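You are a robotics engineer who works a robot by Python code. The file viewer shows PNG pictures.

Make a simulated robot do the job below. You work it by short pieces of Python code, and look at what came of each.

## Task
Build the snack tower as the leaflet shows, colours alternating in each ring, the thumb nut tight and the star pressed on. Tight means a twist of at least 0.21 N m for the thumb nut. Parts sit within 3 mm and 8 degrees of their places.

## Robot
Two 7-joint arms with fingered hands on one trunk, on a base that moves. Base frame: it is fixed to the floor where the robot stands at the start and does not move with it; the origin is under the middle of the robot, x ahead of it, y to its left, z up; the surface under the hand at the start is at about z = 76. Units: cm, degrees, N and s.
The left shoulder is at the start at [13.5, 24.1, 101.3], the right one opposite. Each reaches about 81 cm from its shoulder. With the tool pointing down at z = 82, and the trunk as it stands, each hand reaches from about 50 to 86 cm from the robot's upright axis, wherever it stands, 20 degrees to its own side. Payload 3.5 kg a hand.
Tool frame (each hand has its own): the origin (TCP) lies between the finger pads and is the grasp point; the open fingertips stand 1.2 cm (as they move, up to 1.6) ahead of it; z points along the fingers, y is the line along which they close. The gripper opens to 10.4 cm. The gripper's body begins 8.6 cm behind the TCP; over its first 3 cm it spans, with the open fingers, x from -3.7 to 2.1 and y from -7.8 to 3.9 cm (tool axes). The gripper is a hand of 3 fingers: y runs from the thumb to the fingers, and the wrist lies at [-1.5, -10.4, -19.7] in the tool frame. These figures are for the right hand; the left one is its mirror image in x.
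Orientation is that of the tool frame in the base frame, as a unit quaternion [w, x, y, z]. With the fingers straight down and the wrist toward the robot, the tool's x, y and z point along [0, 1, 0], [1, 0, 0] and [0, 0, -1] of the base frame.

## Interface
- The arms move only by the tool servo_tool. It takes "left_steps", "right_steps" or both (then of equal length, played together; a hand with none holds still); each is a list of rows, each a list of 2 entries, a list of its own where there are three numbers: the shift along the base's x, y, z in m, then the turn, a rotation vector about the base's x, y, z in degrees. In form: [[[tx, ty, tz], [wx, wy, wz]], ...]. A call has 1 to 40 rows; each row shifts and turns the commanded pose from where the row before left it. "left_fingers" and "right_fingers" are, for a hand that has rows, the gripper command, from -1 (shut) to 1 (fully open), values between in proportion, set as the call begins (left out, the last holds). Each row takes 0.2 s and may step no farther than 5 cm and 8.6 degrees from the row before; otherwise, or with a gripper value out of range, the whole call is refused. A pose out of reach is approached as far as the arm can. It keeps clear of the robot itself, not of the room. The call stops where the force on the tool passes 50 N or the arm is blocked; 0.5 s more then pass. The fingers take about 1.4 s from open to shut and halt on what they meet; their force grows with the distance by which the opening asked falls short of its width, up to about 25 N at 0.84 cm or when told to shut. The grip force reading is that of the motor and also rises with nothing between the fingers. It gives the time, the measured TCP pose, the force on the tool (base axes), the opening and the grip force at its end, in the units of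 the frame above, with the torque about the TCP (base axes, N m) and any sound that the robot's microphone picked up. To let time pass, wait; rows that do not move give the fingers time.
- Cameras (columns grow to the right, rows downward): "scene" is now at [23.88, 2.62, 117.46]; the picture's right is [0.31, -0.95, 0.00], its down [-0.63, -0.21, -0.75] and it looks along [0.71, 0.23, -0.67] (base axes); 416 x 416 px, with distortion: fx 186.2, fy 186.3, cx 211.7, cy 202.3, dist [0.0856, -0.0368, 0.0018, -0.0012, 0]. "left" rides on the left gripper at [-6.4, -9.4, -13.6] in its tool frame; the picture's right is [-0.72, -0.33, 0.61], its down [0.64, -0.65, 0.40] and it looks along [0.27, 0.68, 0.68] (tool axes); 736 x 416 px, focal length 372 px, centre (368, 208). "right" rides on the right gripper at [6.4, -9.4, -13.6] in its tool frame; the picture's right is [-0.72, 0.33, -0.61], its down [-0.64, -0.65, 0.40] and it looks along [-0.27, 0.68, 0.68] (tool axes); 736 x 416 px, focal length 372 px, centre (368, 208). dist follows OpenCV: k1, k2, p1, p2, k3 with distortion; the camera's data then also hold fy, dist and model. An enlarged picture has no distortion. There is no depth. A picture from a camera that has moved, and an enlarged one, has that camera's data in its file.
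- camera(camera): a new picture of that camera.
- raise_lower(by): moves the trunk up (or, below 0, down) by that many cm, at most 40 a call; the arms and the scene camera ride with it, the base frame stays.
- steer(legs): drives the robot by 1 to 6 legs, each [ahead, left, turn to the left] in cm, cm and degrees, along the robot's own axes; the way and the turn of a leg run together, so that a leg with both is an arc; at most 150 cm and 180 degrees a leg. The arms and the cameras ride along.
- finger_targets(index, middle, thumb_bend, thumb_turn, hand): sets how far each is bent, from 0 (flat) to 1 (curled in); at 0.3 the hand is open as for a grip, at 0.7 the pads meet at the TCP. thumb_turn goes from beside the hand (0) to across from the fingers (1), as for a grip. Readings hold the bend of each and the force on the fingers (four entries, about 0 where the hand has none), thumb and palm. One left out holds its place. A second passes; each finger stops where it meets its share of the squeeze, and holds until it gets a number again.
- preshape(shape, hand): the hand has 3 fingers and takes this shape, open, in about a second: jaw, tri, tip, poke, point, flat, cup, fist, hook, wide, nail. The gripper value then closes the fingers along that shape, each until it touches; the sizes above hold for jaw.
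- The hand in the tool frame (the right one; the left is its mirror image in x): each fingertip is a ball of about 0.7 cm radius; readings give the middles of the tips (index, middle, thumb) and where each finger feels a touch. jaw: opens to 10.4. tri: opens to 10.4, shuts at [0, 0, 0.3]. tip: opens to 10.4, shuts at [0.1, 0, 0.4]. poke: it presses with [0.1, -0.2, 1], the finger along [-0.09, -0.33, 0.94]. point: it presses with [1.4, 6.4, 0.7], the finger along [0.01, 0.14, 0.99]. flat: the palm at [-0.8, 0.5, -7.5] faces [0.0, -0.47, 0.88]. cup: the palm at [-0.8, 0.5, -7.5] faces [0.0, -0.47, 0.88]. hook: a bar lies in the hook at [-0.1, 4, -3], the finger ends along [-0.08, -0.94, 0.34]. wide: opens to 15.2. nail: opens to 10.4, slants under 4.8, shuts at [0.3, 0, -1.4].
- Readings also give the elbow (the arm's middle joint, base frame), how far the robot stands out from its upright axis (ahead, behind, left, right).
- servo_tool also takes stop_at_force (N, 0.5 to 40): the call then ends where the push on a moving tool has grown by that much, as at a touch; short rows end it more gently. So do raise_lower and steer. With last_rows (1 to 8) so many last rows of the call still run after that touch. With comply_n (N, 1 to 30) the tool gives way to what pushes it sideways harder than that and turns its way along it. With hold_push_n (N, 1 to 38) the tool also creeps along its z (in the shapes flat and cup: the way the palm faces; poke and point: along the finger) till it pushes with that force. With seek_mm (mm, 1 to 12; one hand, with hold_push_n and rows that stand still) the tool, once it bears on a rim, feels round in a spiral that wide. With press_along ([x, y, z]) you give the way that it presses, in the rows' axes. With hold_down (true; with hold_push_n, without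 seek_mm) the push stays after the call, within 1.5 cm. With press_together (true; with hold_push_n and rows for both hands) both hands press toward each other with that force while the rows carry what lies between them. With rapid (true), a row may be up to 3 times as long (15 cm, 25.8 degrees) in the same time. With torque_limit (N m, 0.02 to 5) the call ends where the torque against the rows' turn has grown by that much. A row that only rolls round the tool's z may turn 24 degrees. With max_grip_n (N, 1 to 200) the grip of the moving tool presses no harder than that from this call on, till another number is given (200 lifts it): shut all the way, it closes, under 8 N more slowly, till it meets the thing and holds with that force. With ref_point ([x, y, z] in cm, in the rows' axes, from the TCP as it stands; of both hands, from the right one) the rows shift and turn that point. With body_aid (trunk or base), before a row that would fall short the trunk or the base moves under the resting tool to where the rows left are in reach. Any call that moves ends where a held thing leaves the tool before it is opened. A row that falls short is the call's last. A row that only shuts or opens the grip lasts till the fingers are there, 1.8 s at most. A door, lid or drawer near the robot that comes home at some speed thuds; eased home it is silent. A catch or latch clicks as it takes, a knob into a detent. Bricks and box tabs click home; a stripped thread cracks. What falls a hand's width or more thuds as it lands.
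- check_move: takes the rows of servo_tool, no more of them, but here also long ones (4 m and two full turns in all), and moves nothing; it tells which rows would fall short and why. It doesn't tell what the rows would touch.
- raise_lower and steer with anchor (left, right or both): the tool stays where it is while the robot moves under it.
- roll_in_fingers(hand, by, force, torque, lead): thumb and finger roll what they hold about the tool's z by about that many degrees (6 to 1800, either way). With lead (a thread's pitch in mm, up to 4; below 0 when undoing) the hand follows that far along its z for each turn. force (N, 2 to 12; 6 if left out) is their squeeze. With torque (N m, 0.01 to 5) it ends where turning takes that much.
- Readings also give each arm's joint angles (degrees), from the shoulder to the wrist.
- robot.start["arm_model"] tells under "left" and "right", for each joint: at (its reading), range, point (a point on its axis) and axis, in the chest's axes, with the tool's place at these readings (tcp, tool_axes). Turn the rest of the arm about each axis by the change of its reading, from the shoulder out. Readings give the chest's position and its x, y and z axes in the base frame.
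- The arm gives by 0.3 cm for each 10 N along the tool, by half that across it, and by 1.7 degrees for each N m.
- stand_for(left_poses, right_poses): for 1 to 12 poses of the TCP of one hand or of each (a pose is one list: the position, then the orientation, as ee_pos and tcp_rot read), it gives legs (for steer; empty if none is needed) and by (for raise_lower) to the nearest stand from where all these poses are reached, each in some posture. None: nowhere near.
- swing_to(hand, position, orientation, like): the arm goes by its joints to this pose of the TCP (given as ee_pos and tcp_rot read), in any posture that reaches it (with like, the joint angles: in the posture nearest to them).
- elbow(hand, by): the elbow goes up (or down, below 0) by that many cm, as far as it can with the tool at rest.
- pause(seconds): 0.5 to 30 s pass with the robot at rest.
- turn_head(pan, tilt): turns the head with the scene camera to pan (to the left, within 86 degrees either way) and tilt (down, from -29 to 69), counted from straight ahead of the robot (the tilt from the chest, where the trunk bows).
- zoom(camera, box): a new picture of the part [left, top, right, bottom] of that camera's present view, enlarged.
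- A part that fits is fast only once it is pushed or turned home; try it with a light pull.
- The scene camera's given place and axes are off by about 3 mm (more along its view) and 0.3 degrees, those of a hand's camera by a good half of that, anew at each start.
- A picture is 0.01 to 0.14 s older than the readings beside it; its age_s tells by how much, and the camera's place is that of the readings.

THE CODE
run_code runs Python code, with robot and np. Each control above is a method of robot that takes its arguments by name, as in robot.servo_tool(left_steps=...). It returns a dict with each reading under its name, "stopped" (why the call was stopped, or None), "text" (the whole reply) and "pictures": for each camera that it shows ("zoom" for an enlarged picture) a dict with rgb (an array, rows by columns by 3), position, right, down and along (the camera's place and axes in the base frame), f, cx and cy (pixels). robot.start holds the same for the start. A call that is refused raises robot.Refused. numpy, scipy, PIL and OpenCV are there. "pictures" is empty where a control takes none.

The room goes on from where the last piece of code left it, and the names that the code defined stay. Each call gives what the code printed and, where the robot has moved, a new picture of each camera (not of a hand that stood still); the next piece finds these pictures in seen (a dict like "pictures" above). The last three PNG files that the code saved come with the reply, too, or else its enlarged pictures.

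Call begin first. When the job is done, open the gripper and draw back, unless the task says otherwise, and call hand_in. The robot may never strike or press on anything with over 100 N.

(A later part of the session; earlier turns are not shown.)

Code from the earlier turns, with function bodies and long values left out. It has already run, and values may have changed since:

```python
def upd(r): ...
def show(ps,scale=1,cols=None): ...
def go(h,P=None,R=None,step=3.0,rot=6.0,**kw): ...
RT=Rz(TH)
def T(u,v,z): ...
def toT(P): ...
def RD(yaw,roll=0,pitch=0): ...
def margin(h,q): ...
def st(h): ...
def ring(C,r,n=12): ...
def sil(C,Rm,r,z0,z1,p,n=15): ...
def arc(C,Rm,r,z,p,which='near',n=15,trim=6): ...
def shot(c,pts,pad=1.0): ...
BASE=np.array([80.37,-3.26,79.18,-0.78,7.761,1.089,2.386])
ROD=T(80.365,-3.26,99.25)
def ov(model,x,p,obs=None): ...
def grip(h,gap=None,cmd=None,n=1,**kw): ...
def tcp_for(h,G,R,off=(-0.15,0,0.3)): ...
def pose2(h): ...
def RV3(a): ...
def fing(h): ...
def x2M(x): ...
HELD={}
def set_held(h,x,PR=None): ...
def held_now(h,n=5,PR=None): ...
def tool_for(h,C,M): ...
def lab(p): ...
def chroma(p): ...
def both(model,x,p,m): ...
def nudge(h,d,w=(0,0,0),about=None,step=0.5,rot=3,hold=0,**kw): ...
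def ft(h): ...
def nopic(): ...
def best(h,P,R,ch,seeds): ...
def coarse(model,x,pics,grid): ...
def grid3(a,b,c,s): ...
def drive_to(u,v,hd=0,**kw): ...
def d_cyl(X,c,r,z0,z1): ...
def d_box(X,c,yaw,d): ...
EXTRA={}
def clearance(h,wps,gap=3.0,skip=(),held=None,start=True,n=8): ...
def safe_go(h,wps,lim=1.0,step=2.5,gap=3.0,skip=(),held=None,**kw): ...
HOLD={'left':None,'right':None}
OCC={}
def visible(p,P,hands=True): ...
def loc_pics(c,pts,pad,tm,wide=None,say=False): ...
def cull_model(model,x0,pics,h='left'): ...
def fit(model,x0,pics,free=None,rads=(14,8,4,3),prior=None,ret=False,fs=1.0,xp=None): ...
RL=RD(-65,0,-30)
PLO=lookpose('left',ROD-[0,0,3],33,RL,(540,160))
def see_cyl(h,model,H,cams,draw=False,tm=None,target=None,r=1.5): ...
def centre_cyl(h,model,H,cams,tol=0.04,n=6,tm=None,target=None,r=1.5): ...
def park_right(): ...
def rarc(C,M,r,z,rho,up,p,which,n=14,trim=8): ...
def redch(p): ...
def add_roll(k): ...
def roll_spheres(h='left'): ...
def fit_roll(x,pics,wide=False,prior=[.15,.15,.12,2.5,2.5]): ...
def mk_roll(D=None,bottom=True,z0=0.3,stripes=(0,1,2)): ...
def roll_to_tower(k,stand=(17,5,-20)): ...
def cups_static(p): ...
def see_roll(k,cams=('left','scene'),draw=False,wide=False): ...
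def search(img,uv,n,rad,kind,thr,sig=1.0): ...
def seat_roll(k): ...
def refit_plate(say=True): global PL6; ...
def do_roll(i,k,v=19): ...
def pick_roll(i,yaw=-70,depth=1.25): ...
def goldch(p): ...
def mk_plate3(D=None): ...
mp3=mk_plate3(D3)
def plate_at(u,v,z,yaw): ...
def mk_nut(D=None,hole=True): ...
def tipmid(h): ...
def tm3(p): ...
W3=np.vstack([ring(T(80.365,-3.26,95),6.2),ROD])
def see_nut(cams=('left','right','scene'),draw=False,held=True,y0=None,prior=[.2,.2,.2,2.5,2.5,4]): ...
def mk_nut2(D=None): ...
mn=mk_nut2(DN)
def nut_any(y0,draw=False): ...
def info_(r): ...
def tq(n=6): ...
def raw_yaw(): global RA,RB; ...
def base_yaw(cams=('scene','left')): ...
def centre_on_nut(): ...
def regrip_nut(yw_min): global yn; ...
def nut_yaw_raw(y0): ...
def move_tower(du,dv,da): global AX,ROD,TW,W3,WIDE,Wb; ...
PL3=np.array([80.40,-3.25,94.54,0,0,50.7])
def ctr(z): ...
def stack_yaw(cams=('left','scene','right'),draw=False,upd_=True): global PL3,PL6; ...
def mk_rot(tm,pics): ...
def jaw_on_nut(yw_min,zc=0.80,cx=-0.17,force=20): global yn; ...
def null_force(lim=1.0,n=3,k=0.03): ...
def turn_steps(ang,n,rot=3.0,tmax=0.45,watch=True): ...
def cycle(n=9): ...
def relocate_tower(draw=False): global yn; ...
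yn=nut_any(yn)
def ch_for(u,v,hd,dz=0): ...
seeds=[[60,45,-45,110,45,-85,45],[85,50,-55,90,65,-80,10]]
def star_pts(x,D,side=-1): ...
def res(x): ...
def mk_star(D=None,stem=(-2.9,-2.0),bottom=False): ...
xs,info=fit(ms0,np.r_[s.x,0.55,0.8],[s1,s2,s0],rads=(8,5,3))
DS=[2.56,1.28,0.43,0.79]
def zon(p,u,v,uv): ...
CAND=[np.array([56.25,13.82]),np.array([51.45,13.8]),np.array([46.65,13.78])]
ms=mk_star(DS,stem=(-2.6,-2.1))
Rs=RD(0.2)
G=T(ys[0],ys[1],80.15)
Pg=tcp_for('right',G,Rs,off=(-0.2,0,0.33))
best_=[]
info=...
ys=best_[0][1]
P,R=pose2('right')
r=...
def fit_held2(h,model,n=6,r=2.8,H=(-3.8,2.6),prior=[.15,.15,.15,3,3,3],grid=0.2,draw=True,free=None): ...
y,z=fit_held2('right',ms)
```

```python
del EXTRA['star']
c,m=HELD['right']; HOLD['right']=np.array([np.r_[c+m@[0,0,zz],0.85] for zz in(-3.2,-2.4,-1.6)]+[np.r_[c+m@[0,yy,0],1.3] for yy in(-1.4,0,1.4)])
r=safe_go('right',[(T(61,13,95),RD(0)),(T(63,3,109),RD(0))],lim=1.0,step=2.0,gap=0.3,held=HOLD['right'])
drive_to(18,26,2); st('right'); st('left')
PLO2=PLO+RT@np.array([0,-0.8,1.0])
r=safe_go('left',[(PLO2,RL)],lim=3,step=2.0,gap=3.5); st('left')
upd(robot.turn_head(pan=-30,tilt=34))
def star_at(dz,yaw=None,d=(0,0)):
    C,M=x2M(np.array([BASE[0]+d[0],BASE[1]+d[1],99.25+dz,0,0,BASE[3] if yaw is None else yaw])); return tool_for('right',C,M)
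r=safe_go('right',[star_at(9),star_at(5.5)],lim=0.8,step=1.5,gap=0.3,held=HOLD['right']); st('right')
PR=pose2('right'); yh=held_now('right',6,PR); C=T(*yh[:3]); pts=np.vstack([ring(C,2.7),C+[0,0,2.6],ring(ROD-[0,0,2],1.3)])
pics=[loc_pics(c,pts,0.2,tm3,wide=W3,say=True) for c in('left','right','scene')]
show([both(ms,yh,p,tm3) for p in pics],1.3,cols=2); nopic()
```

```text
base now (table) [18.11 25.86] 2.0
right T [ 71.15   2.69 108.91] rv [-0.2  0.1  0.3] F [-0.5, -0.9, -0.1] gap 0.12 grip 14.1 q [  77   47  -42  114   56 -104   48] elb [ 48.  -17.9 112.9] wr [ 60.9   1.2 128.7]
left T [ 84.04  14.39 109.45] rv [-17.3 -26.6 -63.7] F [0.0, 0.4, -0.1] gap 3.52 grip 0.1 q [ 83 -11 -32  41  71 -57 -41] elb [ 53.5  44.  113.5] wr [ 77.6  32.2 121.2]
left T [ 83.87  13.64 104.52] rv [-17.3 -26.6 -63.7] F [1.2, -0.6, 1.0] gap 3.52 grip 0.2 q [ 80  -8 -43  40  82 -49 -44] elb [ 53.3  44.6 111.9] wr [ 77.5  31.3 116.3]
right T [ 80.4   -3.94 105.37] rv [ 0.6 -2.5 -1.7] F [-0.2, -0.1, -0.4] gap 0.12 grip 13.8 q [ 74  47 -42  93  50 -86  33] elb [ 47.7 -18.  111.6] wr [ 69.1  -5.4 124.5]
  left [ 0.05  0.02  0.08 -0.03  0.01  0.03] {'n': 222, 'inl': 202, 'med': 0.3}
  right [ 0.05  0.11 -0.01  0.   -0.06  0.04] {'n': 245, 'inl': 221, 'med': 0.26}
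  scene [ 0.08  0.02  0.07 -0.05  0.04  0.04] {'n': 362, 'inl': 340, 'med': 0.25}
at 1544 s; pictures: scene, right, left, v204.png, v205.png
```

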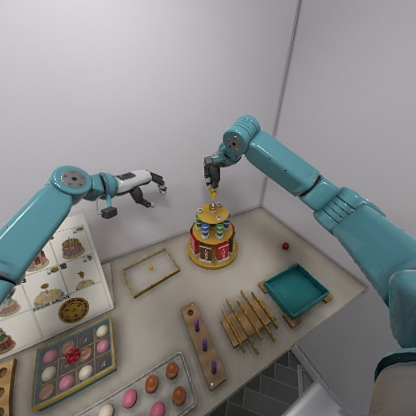

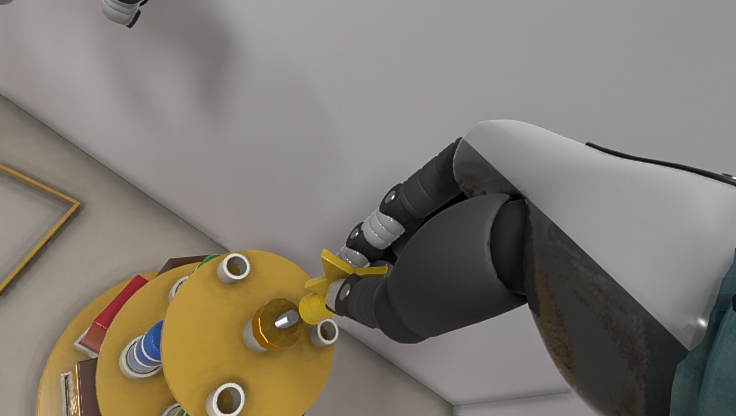

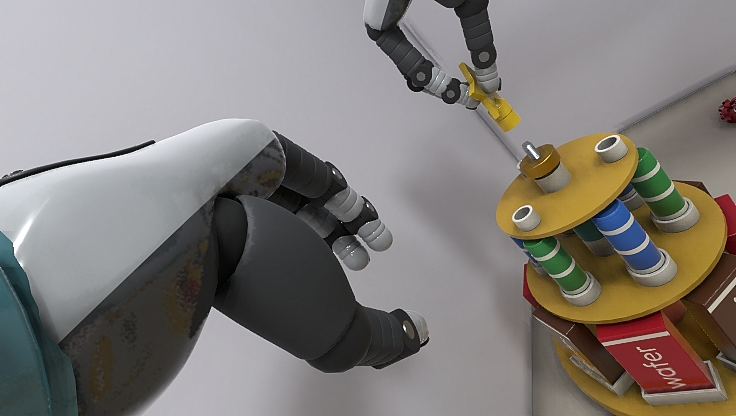

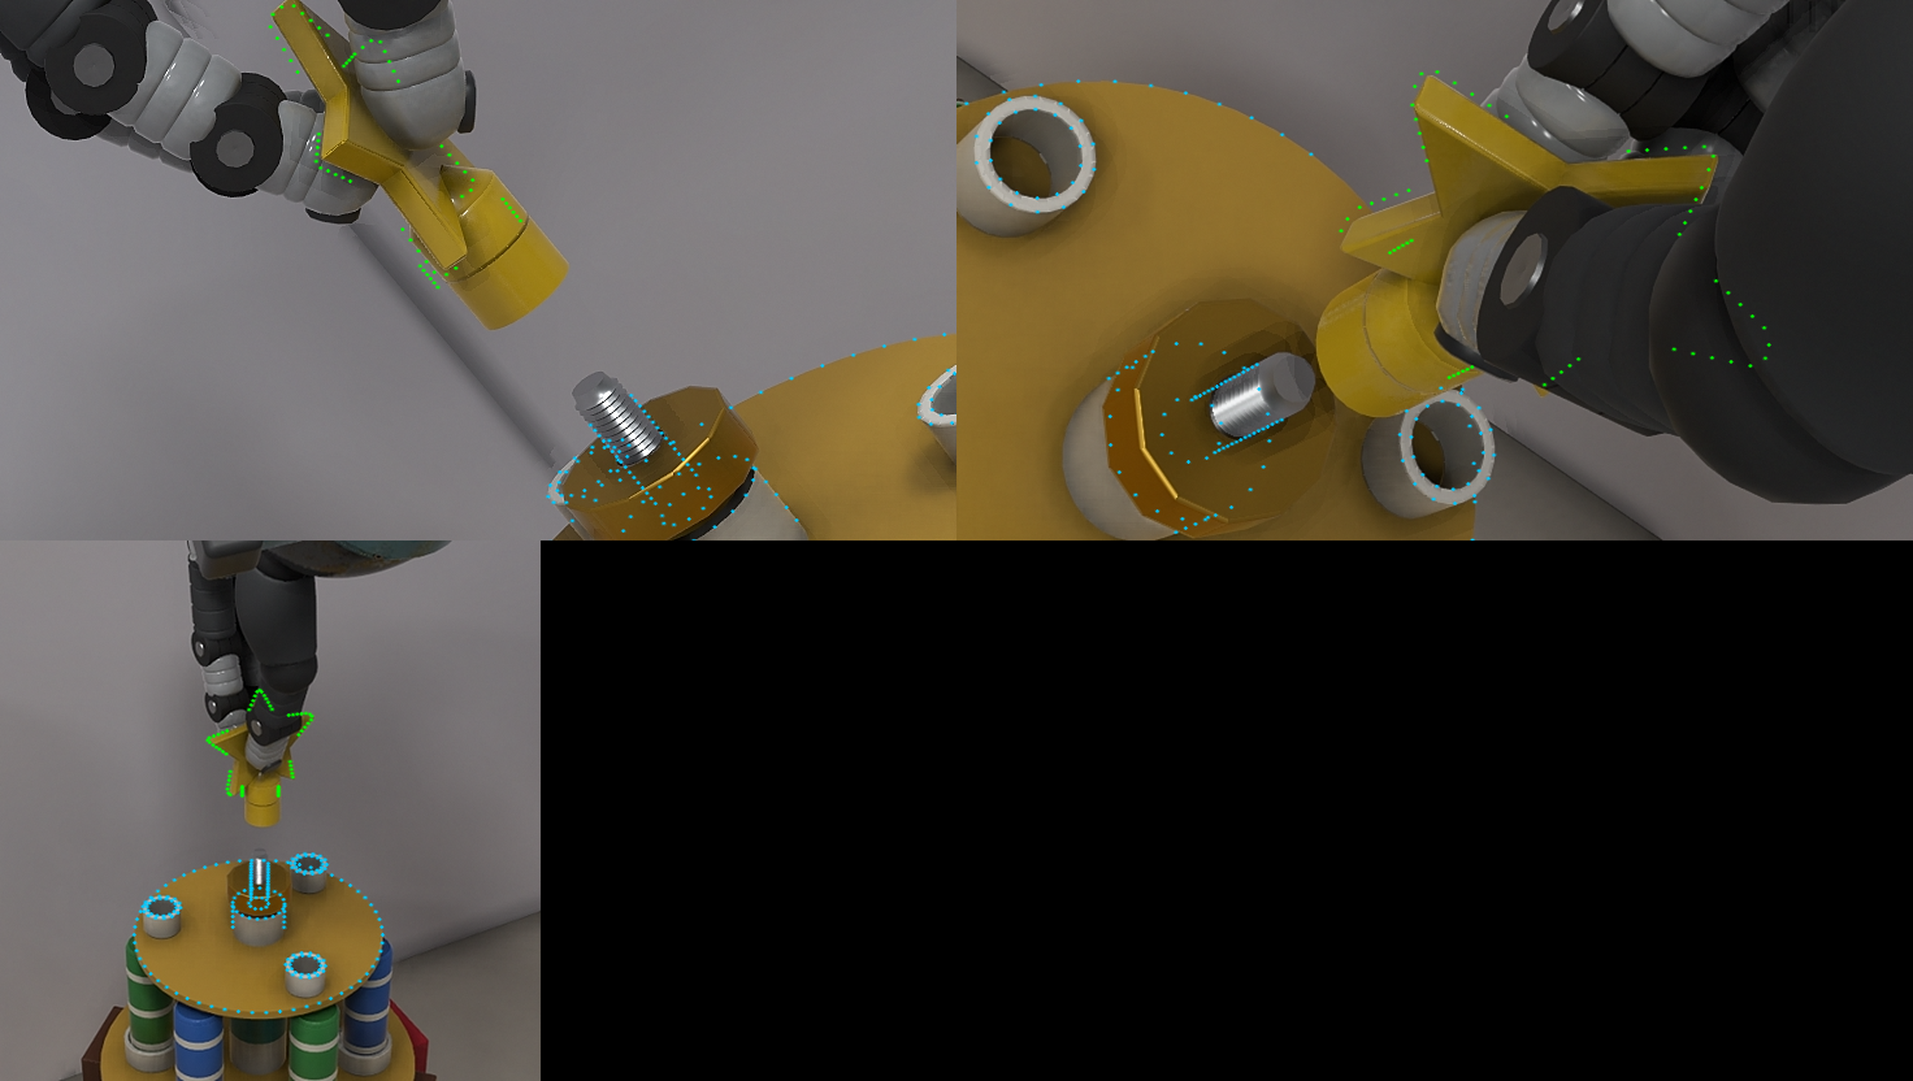

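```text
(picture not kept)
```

```python
OCC['nut']=lambda X:d_cyl(X,BASE,1.4,96.85,97.7)
OCC['hub3']=lambda X:d_cyl(X,BASE,1.1,94.9,96.3)
yn=nut_any(yn); ROD=T(yn[0],yn[1],99.25); print(toT(ROD),BASE[:2])
def tm3(p):
    L=[l for l in mp3(PL3,p,PL3)]
    if ROD_FREE: L.append((*sil(T(*toT(ROD)[:2],0),np.eye(3),0.385,97.9,98.9,p,10),lab,'edge',2))
    L+=mn(yn,p,yn)[:1]
    out=[]
    for P,Tn,a,b,c in L:
        v=visible(p,P+0.35*(p['position']-P)/np.linalg.norm(p['position']-P,axis=1)[:,None])
        if v.any(): out.append((P[v],Tn[v],a,b,c))
    return out
ROD_FREE=True
pics=[loc_pics(c,pts,0.2,tm3,wide=W3,say=True) for c in('left','right','scene')]
mf=mk_star(None,stem=(-3.4,-2.1),bottom=True)
x0=np.r_[yh,DS,3.65]; m=cull_model(mf,x0,pics,'right')
y0=coarse(m,x0,pics,grid3(0.25,0.25,0.1,0.05)); print(y0)
xf,info=fit(m,y0,pics,free=[0,1,2,3,4,5,9,10],rads=(12,8,4,3)); print(xf,info)
show([both(mf,xf,p,tm3) for p in pics],1.3,cols=2); nopic()
```

```text
nut [ 0.02 -0.01 -2.5 ] [0.51 0.22] 22.001567060399488 {'n': 201, 'inl': 176, 'med': 0.53} gap under collar -0.028
[80.44 -4.17 99.25] [80.42 -4.16]
  left [ 0.04  0.03  0.09 -0.03  0.03 -0.  ] {'n': 301, 'inl': 280, 'med': 0.18}
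  right [ 0.05  0.12 -0.02  0.02 -0.06  0.05] {'n': 321, 'inl': 301, 'med': 0.32}
  scene [ 0.1   0.1   0.13 -0.    0.03  0.06] {'n': 436, 'inl': 408, 'med': 0.26}
[ 80.39  -4.25 104.79  -0.13   0.14  -1.06   2.56   1.28   0.43   0.79   3.65]
[ 80.39  -4.26 104.81  -0.15   0.76  -1.21   2.56   1.28   0.43   0.79   3.68] {'n': 160, 'inl': 152, 'med': 0.28}
at 1544 s; pictures: v206.png, v207.png
```

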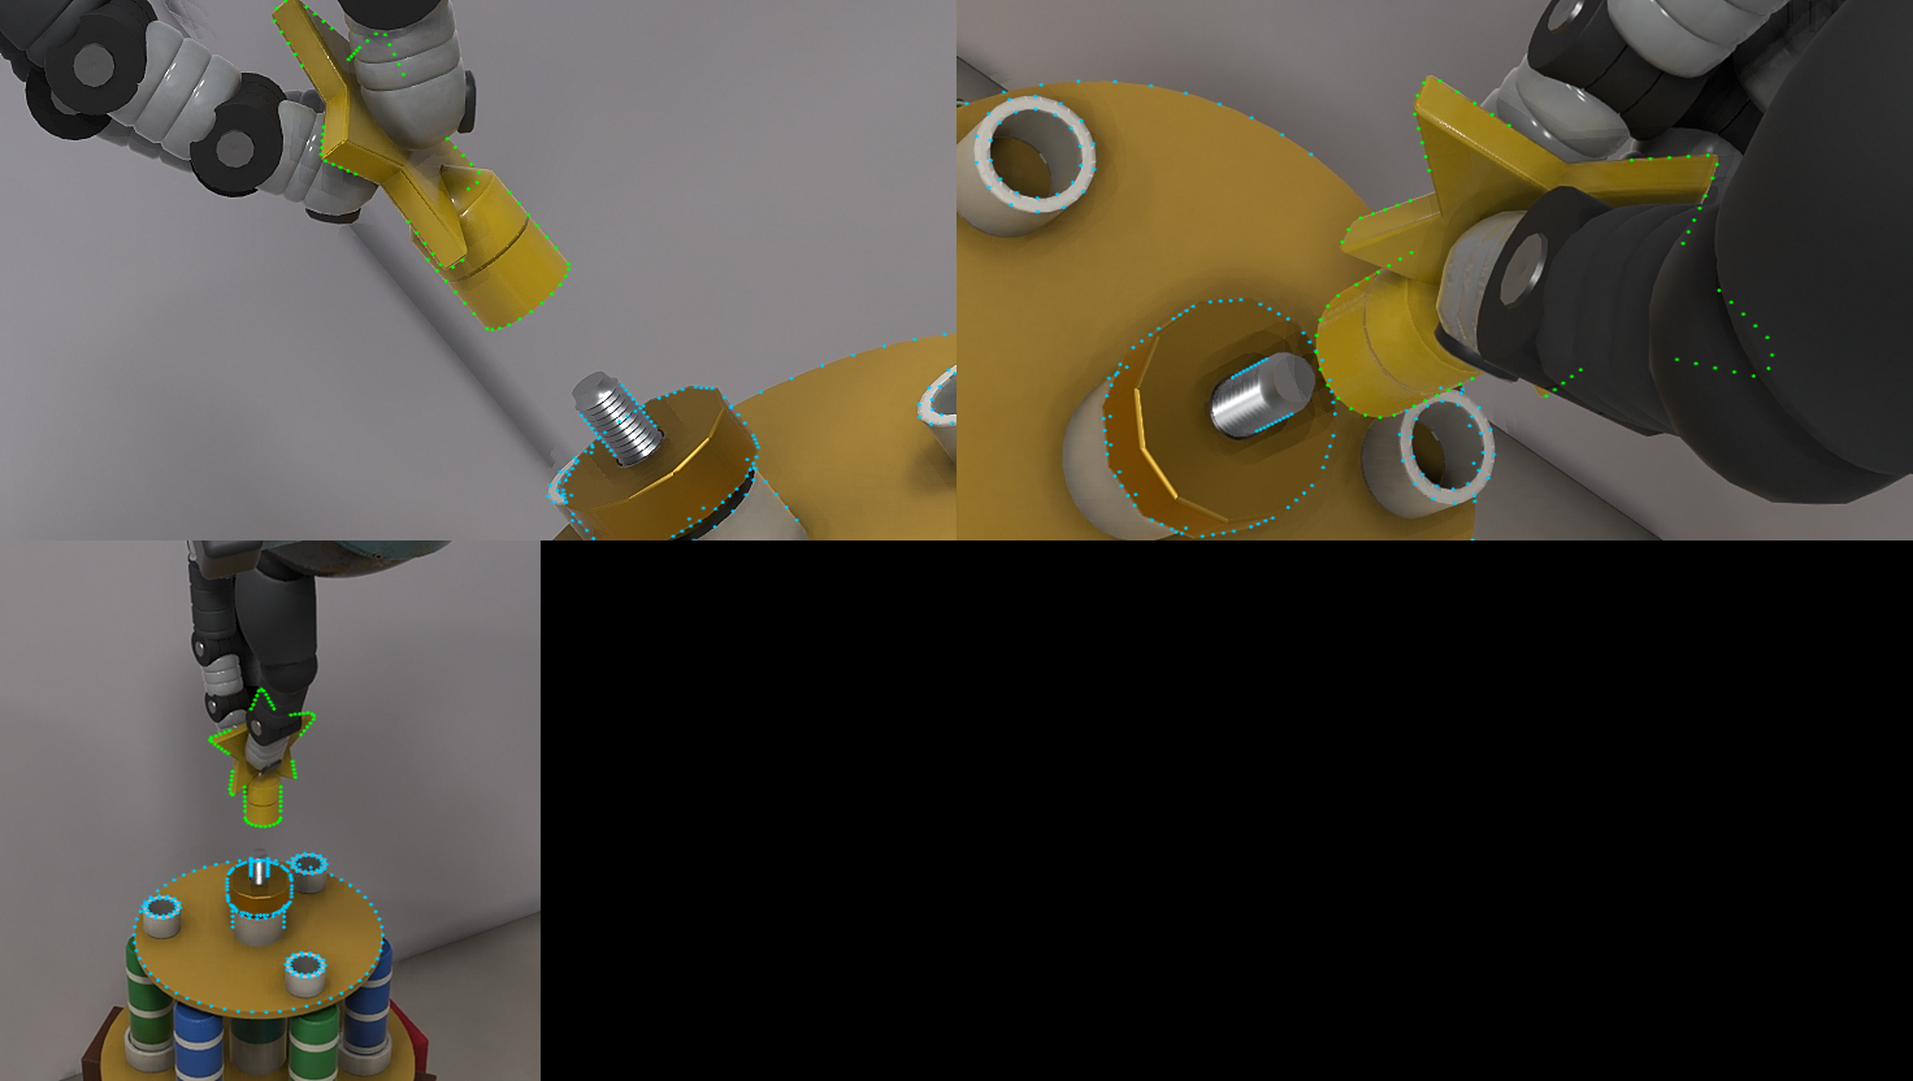

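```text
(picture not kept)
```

```python
DS=[2.56,1.28,0.43,0.79,3.68]; ms=mk_star(DS,stem=(-3.5,-2.1),bottom=True); set_held('right',xf[:6],PR)
def see_star(draw=False,held=True,y0=None,cams=('left','right','scene')):
    PR=pose2('right'); yh=held_now('right',6,PR) if y0 is None else np.array(y0); C=T(*yh[:3])
    pts=np.vstack([ring(C,2.7),C+[0,0,2.6],ring(ROD-[0,0,2.4],1.4)])
    pics=[loc_pics(c,pts,0.2,tm3,wide=W3) for c in cams]
    m=cull_model(ms,yh,pics,'right'); y1=coarse(m,yh,pics,grid3(0.15,0.15,0.15,0.075))
    y,info=fit(m,y1,pics,rads=(10,6,3),prior=[.3,.3,.3,3,3,3],xp=yh)
    if held: set_held('right',y,PR)
    C,M=x2M(y); B=toT(C+M@[0,0,-DS[4]])
    print('mouth off',B-toT(ROD),'tilt',y[3:5],'yaw rel %.1f'%(y[5]-BASE[3]),info,'in tool',PR[1].T@(C-PR[0]))
    if draw: show([both(ms,y,p,tm3) for p in pics],1.2,cols=2)
    return y,B
nudge('right',[0.07,0.08,-1.5],[0.1,-0.6,0.1],about=T(*xf[:3])-[0,0,3.68],hold=2)
for i in range(6):
    y,B=see_star(); d=toT(ROD)-B; tilt=np.abs(y[3:5]).max()>0.6
    if np.hypot(d[0],d[1])<0.03 and not tilt: break
    nudge('right',[0.75*d[0],0.75*d[1],0],[-0.7*y[3],-0.7*y[4],0] if tilt else [0,0,0],about=T(*B),hold=2)
r=nudge('right',[0,0,-1.5],step=0.06,stop_at_force=2.2); print(r['stopped']); ft('right')
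y,B=see_star(True); nopic()
```

```text
mouth off [-0.08  0.    0.38] tilt [0.1 0. ] yaw rel -0.1 {'n': 159, 'inl': 152, 'med': 0.32} in tool [-0.36 -0.06  0.45]
mouth off [ 0.01 -0.05  0.34] tilt [0.09 0.04] yaw rel 0.0 {'n': 157, 'inl': 144, 'med': 0.33} in tool [-0.36 -0.03  0.37]
mouth off [ 0.01 -0.04  0.35] tilt [ 0.05 -0.  ] yaw rel -0.1 {'n': 158, 'inl': 150, 'med': 0.34} in tool [-0.36 -0.03  0.36]
mouth off [0.05 0.04 0.35] tilt [0.07 0.01] yaw rel -0.0 {'n': 158, 'inl': 150, 'med': 0.31} in tool [-0.35 -0.01  0.42]
mouth off [-0.03  0.03  0.35] tilt [ 0.02 -0.14] yaw rel -0.1 {'n': 158, 'inl': 152, 'med': 0.32} in tool [-0.35 -0.03  0.4 ]
mouth off [0.01 0.04 0.35] tilt [-0.01 -0.17] yaw rel -0.1 {'n': 160, 'inl': 149, 'med': 0.34} in tool [-0.34 -0.    0.41]
None
right [ 80.45  -3.78 102.42] F [-0.34 -0.25 -0.6 ] T [ 0.01 -0.    0.01] gap 0.03 [8.5, 4.2, 0.0, 0.1, 12.6, 0.0]
mouth off [ 0.01  0.03 -1.06] tilt [-0.02 -0.03] yaw rel -0.1 {'n': 157, 'inl': 145, 'med': 0.32} in tool [-0.36 -0.    0.47]
at 1555 s; pictures: scene, right, v208.png, v209.png
```

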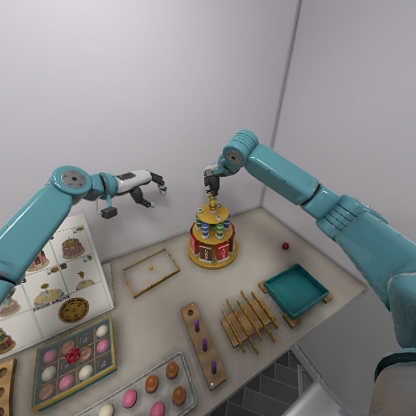

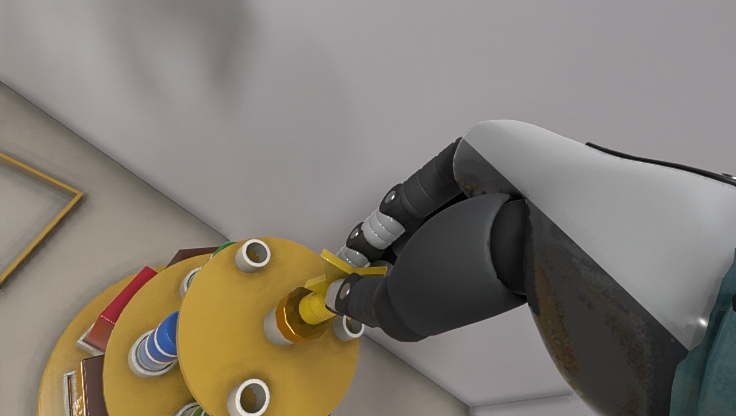

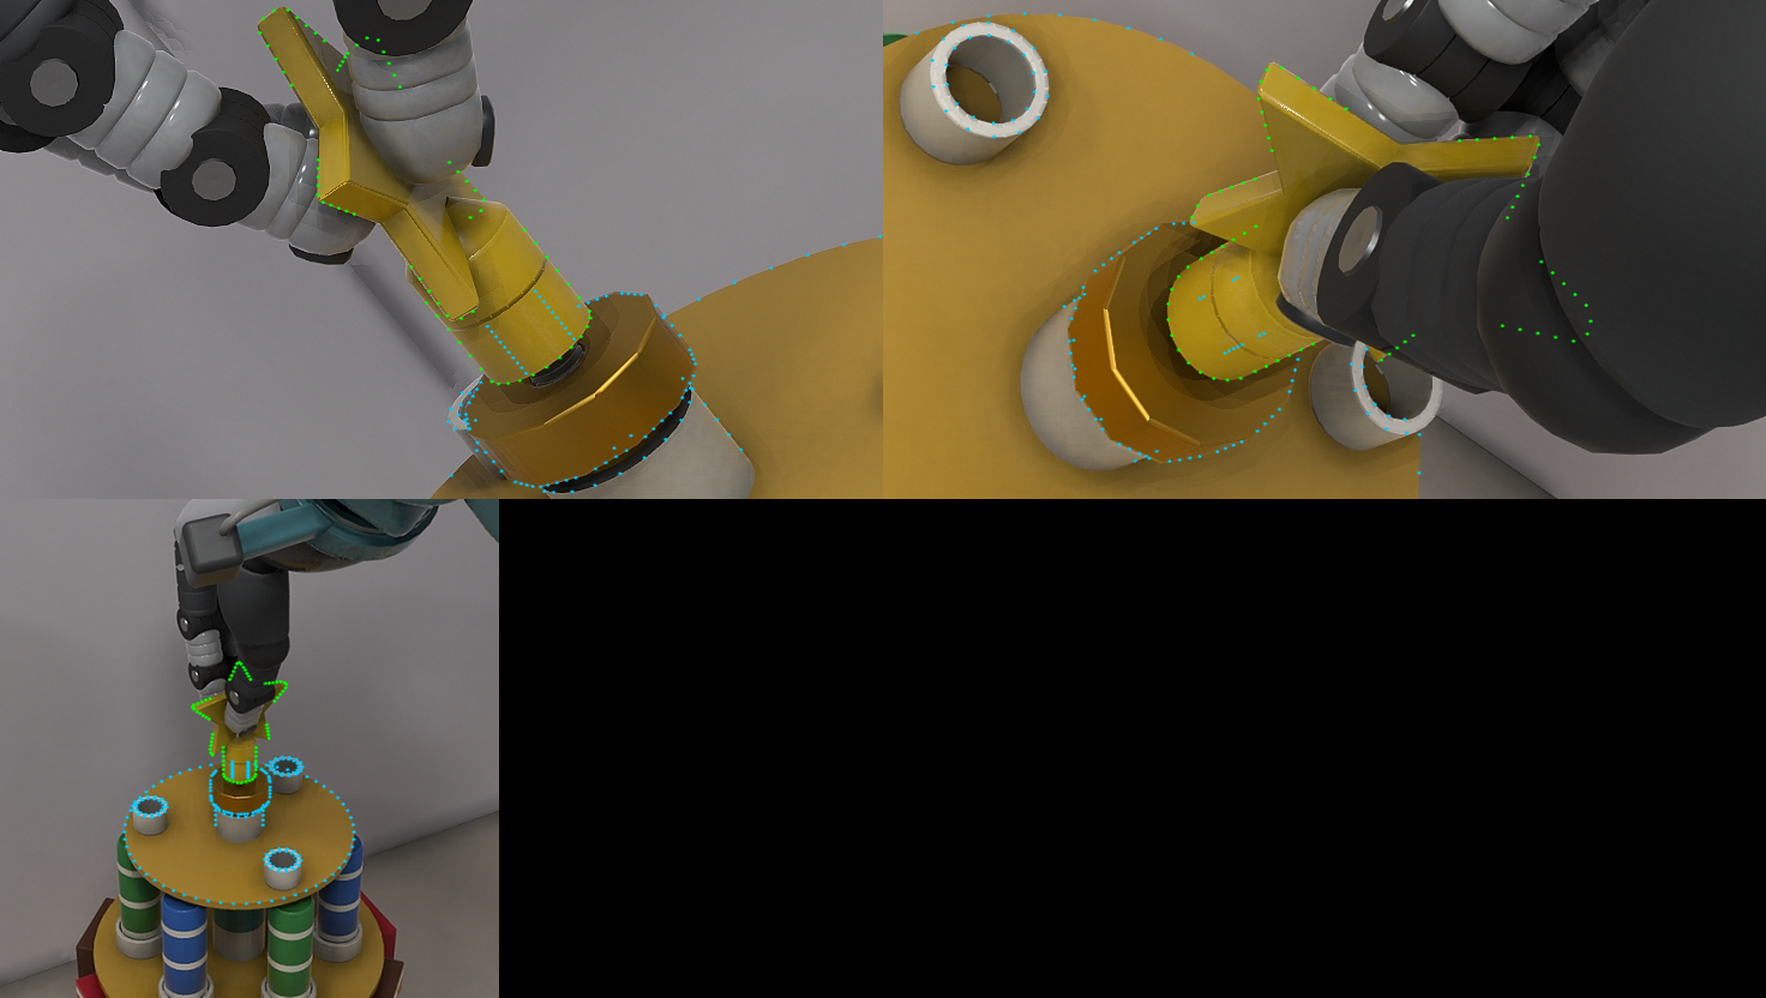

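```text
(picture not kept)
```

```python
grip('right',cmd=-1,max_grip_n=22,n=4); fing('right')
r=nudge('right',[0,0,-0.8],step=0.04,stop_at_force=3); print(r['stopped'],info_(r)); ft('right')
y,B=see_star(True); print('over nut %.2f'%(B[2]-yn[2]-0.99)); nopic()
```

```text
right gap 0.0 grip 22.2 ff [15.5, 6.3, 0.0, 0.1, 21.5, 0.0] tips [[0.59, 0.64, 0.33], [-1.06, 0.71, 0.46], [0.08, -0.64, 0.28]] F [0.0, -0.8, 1.3]
STOPPED: stopped in row 4 (right hand): the force on the tool changed by as much as was asked; the commanded pose now lies on the row's line, as far along as the tool got
stopped in row 4 (right hand): the force on the tool changed by as much as was asked; the commanded pose now lies on the row's line, as far along as the tool got {'stopped': "stopped in row 4 (right hand): the force on the tool changed by as much as was asked; the commanded pose now lies on the row's line, as far along as the tool got", 'time_s': 1557.4, "right joints allow a turn about the tool's z of": [120.0, -90.0], 'heard': 'snap', 'stopped in row 4 (right hand)': "the force on the tool changed by as much as was asked; the commanded pose now lies on the row's line, as far along as the tool got"}
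right [ 80.39  -3.87 102.43] F [-0.09 -0.59  1.5 ] T [-0.01 -0.07 -0.02] gap 0.0 [15.2, 7.5, 0.1, 0.1, 22.7, 0.1]
mouth off [-0.   -0.01 -1.01] tilt [0.15 0.1 ] yaw rel 1.4 {'n': 157, 'inl': 145, 'med': 0.28} in tool [-0.25 -0.02  0.48]
over nut 0.50
at 1557 s; pictures: scene, v210.png, v211.png
```

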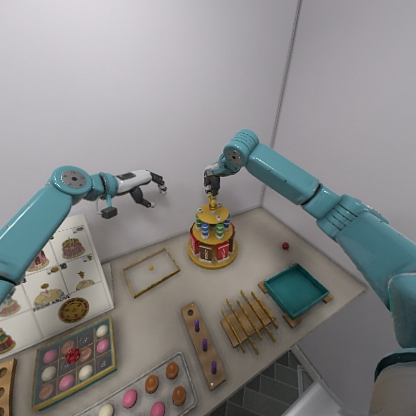

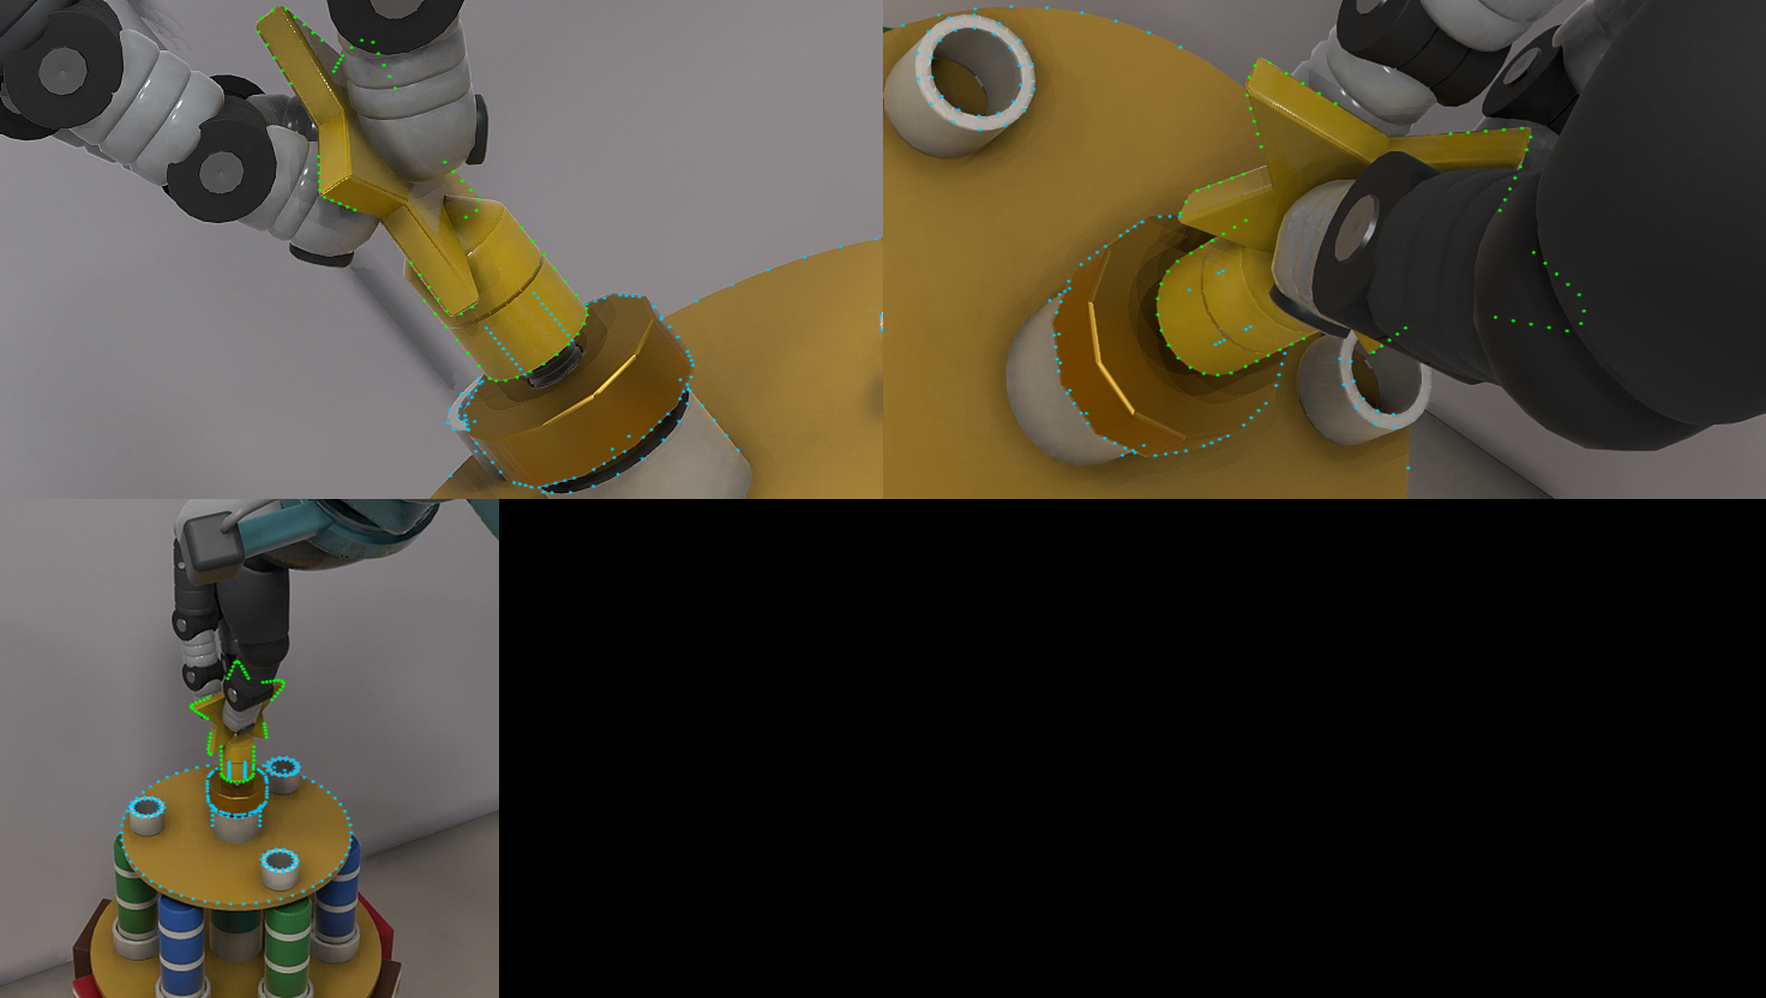

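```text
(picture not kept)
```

```python
r=nudge('right',[0,0,-0.5],step=0.04,stop_at_force=6); print(r.get('heard'),bool(r['stopped'])); ft('right'); print(tq(2)[0])
y,B=see_star(False)
r=nudge('right',[0,0,0.15],step=0.05); print(r.get('heard'),tq(1)[0])
for i in range(6):
    r=nudge('right',[0,0,0.05],hold=1); m,s=tq(1); print(r.get('heard'),m[:3])
    if m[2]<-2.2: break
y,B=see_star(False); nopic()
```

```text
STOPPED: stopped in row 5 (right hand): the force on the tool changed by as much as was asked; the commanded pose now lies on the row's line, as far along as the tool got
None True
right [ 80.38  -3.77 102.48] F [0.56 3.15 0.8 ] T [ 0.05 -0.02  0.04] gap 0.0 [12.5, 7.4, 0.0, 0.0, 19.9, 0.0]
[ 1.19  2.59  0.07  0.03 -0.03  0.06]
mouth off [-0.   -0.01 -1.01] tilt [ 0.23 -0.02] yaw rel 1.3 {'n': 152, 'inl': 143, 'med': 0.4} in tool [-0.45 -0.08  0.39]
None [ 1.44  1.67 -2.12 -0.03  0.    0.01]
None [ 2.2   0.39 -4.08]
mouth off [ 0.   -0.01 -1.01] tilt [0.25 0.  ] yaw rel 1.4 {'n': 155, 'inl': 145, 'med': 0.36} in tool [-0.37  0.    0.5 ]
at 1562 s; pictures: scene, v212.png
```

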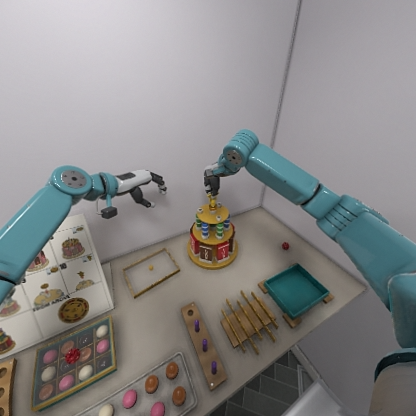

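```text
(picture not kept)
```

```python
nudge('right',[0,0,-0.1],hold=1); ystar=y.copy()
r=grip('right',gap=2.6,n=4); print(r.get('heard')); fing('right'); HOLD['right']=None
r=nudge('right',[0,0,6.0],step=0.5,stop_at_force=3); print(r['stopped'])
ystar,B=see_star(True,held=False,y0=ystar); print(ystar)
EXTRA['topstar']=lambda X:np.minimum(d_box(X,np.array([ystar[0],ystar[1],ystar[2]-2.1]),ystar[5],[0.45,3.1,4.7]),np.minimum(d_box(X,np.array([ystar[0],ystar[1],ystar[2]-0.2]),ystar[5],[0.45,4.9,1.2]),d_cyl(X,ystar,0.8,98,100.3)))
ROD_FREE=False; nopic()
```

```text
None
right gap 2.62 grip 0.1 ff [0.0, 0.0, 0.0, 0.0, 0.1, 0.0] tips [[0.6, 2.01, 0.43], [-1.12, 1.97, 0.27], [-0.09, -2.12, 0.3]] F [-0.2, -0.3, 0.6]
None
mouth off [-0.01  0.   -1.  ] tilt [ 0.06 -0.07] yaw rel 1.2 {'n': 196, 'inl': 182, 'med': 0.28} in tool [-0.48 -0.33  6.43]
[ 80.43  -4.17 101.93   0.06  -0.07   0.07]
at 1568 s; pictures: scene, right, v213.png, v214.png
```

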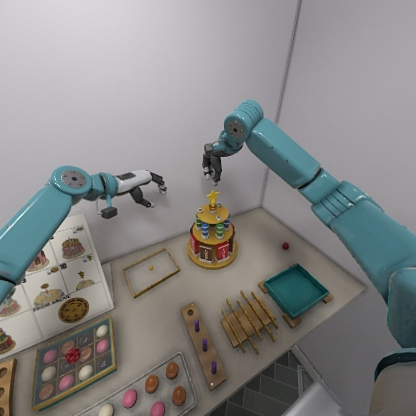

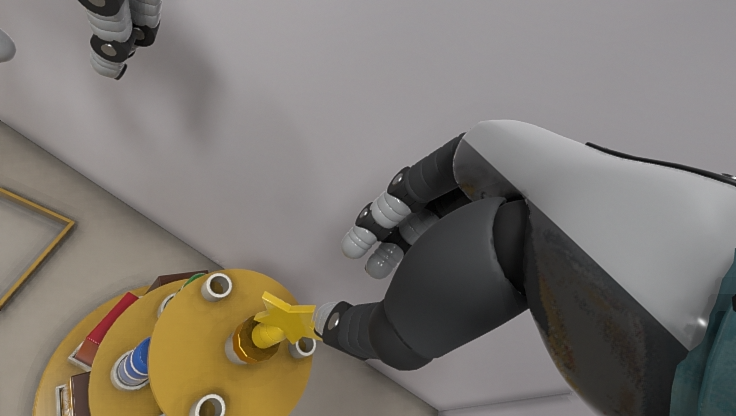

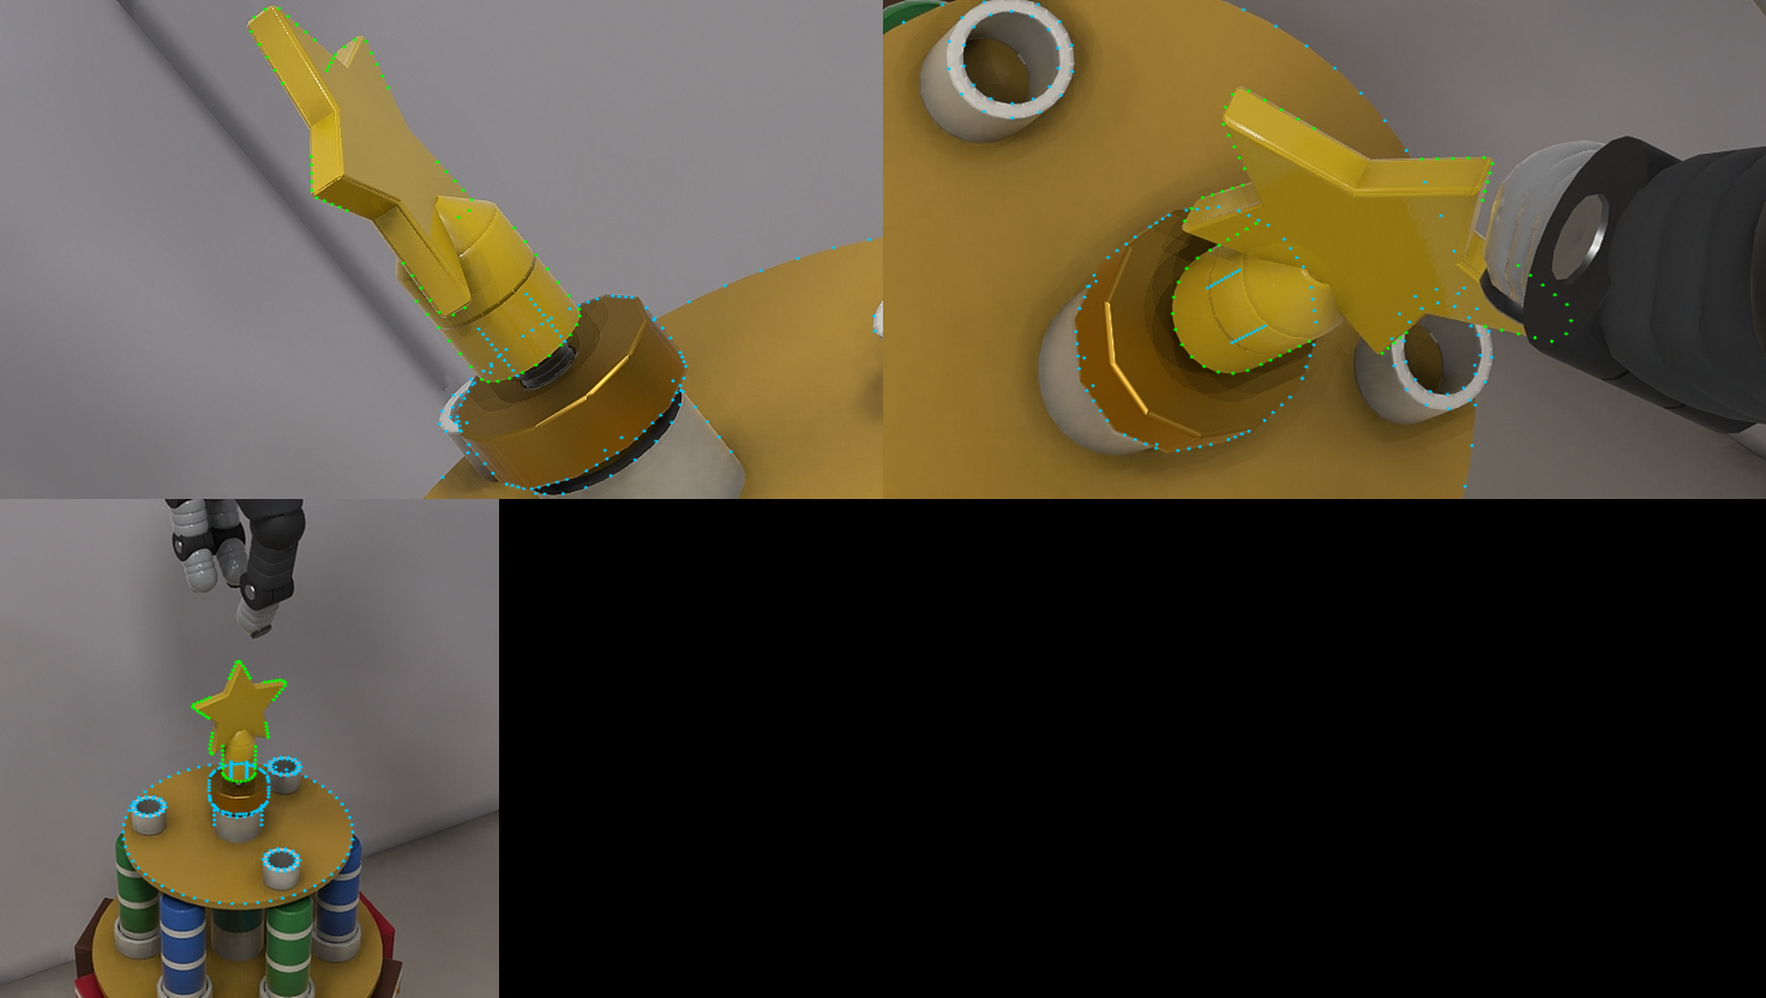

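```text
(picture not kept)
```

```python
def cup3(k):
    a=np.radians(PL3[5]+120*k); return np.array([PL3[0]+4.477*np.cos(a),PL3[1]+4.477*np.sin(a),PL3[2]+0.30])
for k in range(3):
    c=cup3(k); print(k,c)
    for yaw in {0:(-45,-30,-15,0,20),1:(0,30,45,60,75),2:(0,15,30,45,60)}[k]:
        R=RD(yaw); P=tcp_for('right',T(c[0],c[1],98.9),R,off=(-0.2,0,0.33))
        q,e=best('right',P,R,None,seeds)
        print('  ',yaw,clearance('right',[(P+[0,0,6],R),(P,R)],2.2,start=False),round(margin('right',q)),round(e,2))
nopic()
```

```text
0 [82.77 -0.31 94.79]
   -45 [('nut', 1.5), ('topstar', 1.9), ('rod', 2.3)] 14 0.01
   -30 [('topstar', 1.7), ('nut', 2.0), ('rod', 2.8)] 22 0.01
   -15 [('topstar', 1.2), ('nut', 2.4), ('p3', 3.2)] 31 0.01
   0 [('topstar', 0.5), ('nut', 2.0), ('rod', 2.8)] 39 0.01
   20 [('topstar', -0.5), ('nut', 1.4), ('rod', 2.1)] 46 0.0
1 [75.98 -4.05 94.79]
   0 [('topstar', -0.2), ('nut', 0.9), ('rod', 1.3)] 38 0.02
   30 [('topstar', -0.3), ('nut', 0.6), ('rod', 1.0)] 47 0.0
   45 [('topstar', 0.0), ('nut', 0.7), ('rod', 1.3)] 45 0.0
   60 [('topstar', 0.7), ('nut', 1.0), ('rod', 1.7)] 39 0.0
   75 [('nut', 1.4), ('topstar', 1.4), ('rod', 2.3)] 29 0.01
2 [82.62 -8.06 94.79]
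   0 [('topstar', 0.2), ('nut', 1.6), ('rod', 2.4)] 44 0.0
   15 [('topstar', 0.9), ('nut', 2.1), ('rod', 2.9)] 47 0.0
   30 [('topstar', 1.3), ('nut', 1.9), ('rod', 2.8)] 46 0.0
   45 [('nut', 1.5), ('topstar', 1.8), ('rod', 2.3)] 41 0.01
   60 [('nut', 1.1), ('topstar', 1.3), ('rod', 1.8)] 32 0.01
at 1568 s; pictures: v215.png
```

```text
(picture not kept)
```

```python
r=safe_go('right',[(T(78,-4,110),RD(0)),(T(68,0,111),RD(10))],lim=1.0,step=2.0,gap=2.6)
drive_to(10,26,2)
grip('right',gap=2.3,n=2)
def mk_candle(D=None,z0=0.25,bottom=True):
    def m(x,p,ref):
        d=x[5:8] if D is None else D; C,M=x2M(x[:5]); r,h,hw=d
        L=[(*sil(C,M,r,z0,h-0.15,p,18),chroma,'edge',2),(*arc(C,M,r-0.02,h,p,'far',12,12),chroma,'edge',2)]
        if bottom: L.append((*arc(C,M,r,0,p,'near',12,12),chroma,'edge',2))
        return L
    return m
Rg=RD(15); G=T(CAND[0][0],CAND[0][1],80.3); Pg=tcp_for('right',G,Rg,off=(-0.2,0,0.33))
print(clearance('right',[(Pg+[0,0,4],Rg),(Pg,Rg)],2.3,start=False,skip=('candles',)))
r=safe_go('right',[(T(57,8,98),Rg),(Pg+[0,0,5.5],Rg)],lim=1.0,step=2.0,gap=2.3); st('right')
z=shot('right',np.vstack([ring(G-[0,0,3.3],1),ring(G+[0,0,2],1)]),0.3)
mc0=mk_candle(None,z0=1.3,bottom=False)
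x0=np.array([56.2,13.82,76.2,0,0,0.55,5.0,0.9]); x0=coarse(mc0,x0,[z],grid3(0.3,0.3,0,0.05))
xc,info=fit(mc0,x0,[z],free=[0,1,5,6],rads=(10,6,3)); print(xc,info)
show([ov(mc0,xc,z)],1.5); nopic()
```

```text
base now (table) [ 9.68 26.03] 2.0999999999999996
[('crack', 2.3), ('table', 3.5), ('base', 16.3)]
right T [56.3  14.11 86.24] rv [ 0.1 -0.1 15.1] F [-0.3, 0.5, -0.2] gap 2.24 grip 0.1 q [ 46  40 -57 124  25 -82  52] elb [ 34.6 -14.9 100.2] wr [ 46.5   9.9 105.8]
[101.67  -2.91  76.2    0.     0.     3.1  -72.65   0.9 ] {'n': 17, 'inl': 17, 'med': 0.24}
at 1575 s; pictures: scene, right, left, v216.png, v217.png
```

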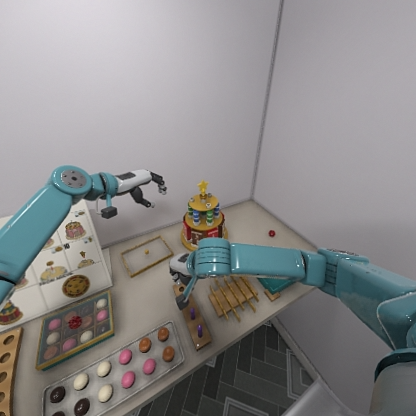

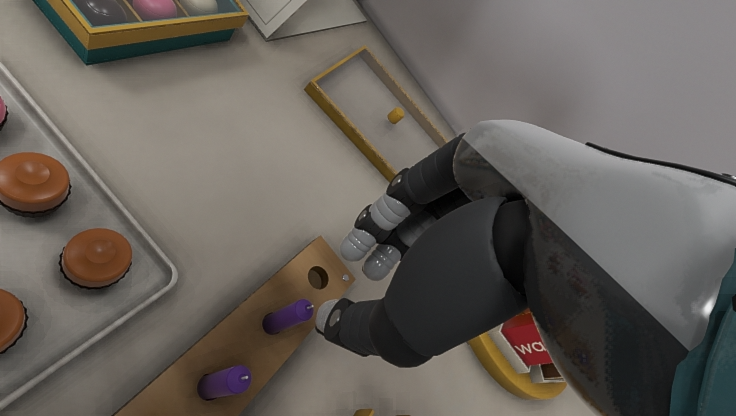

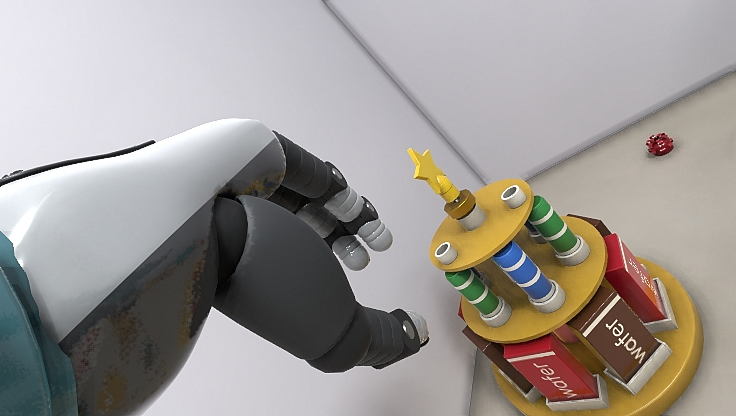

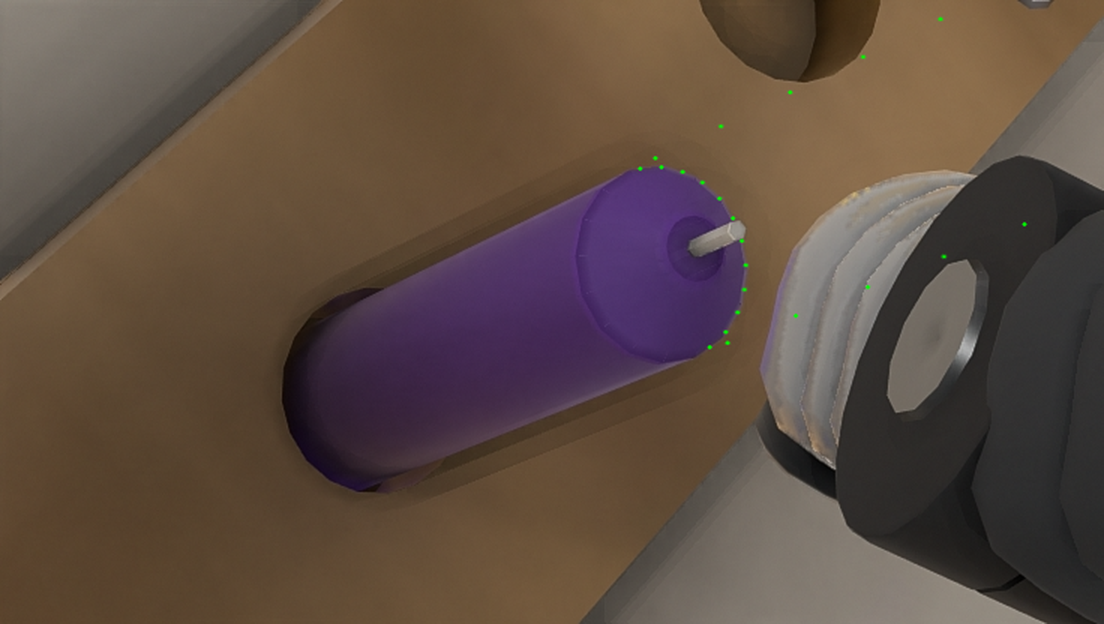

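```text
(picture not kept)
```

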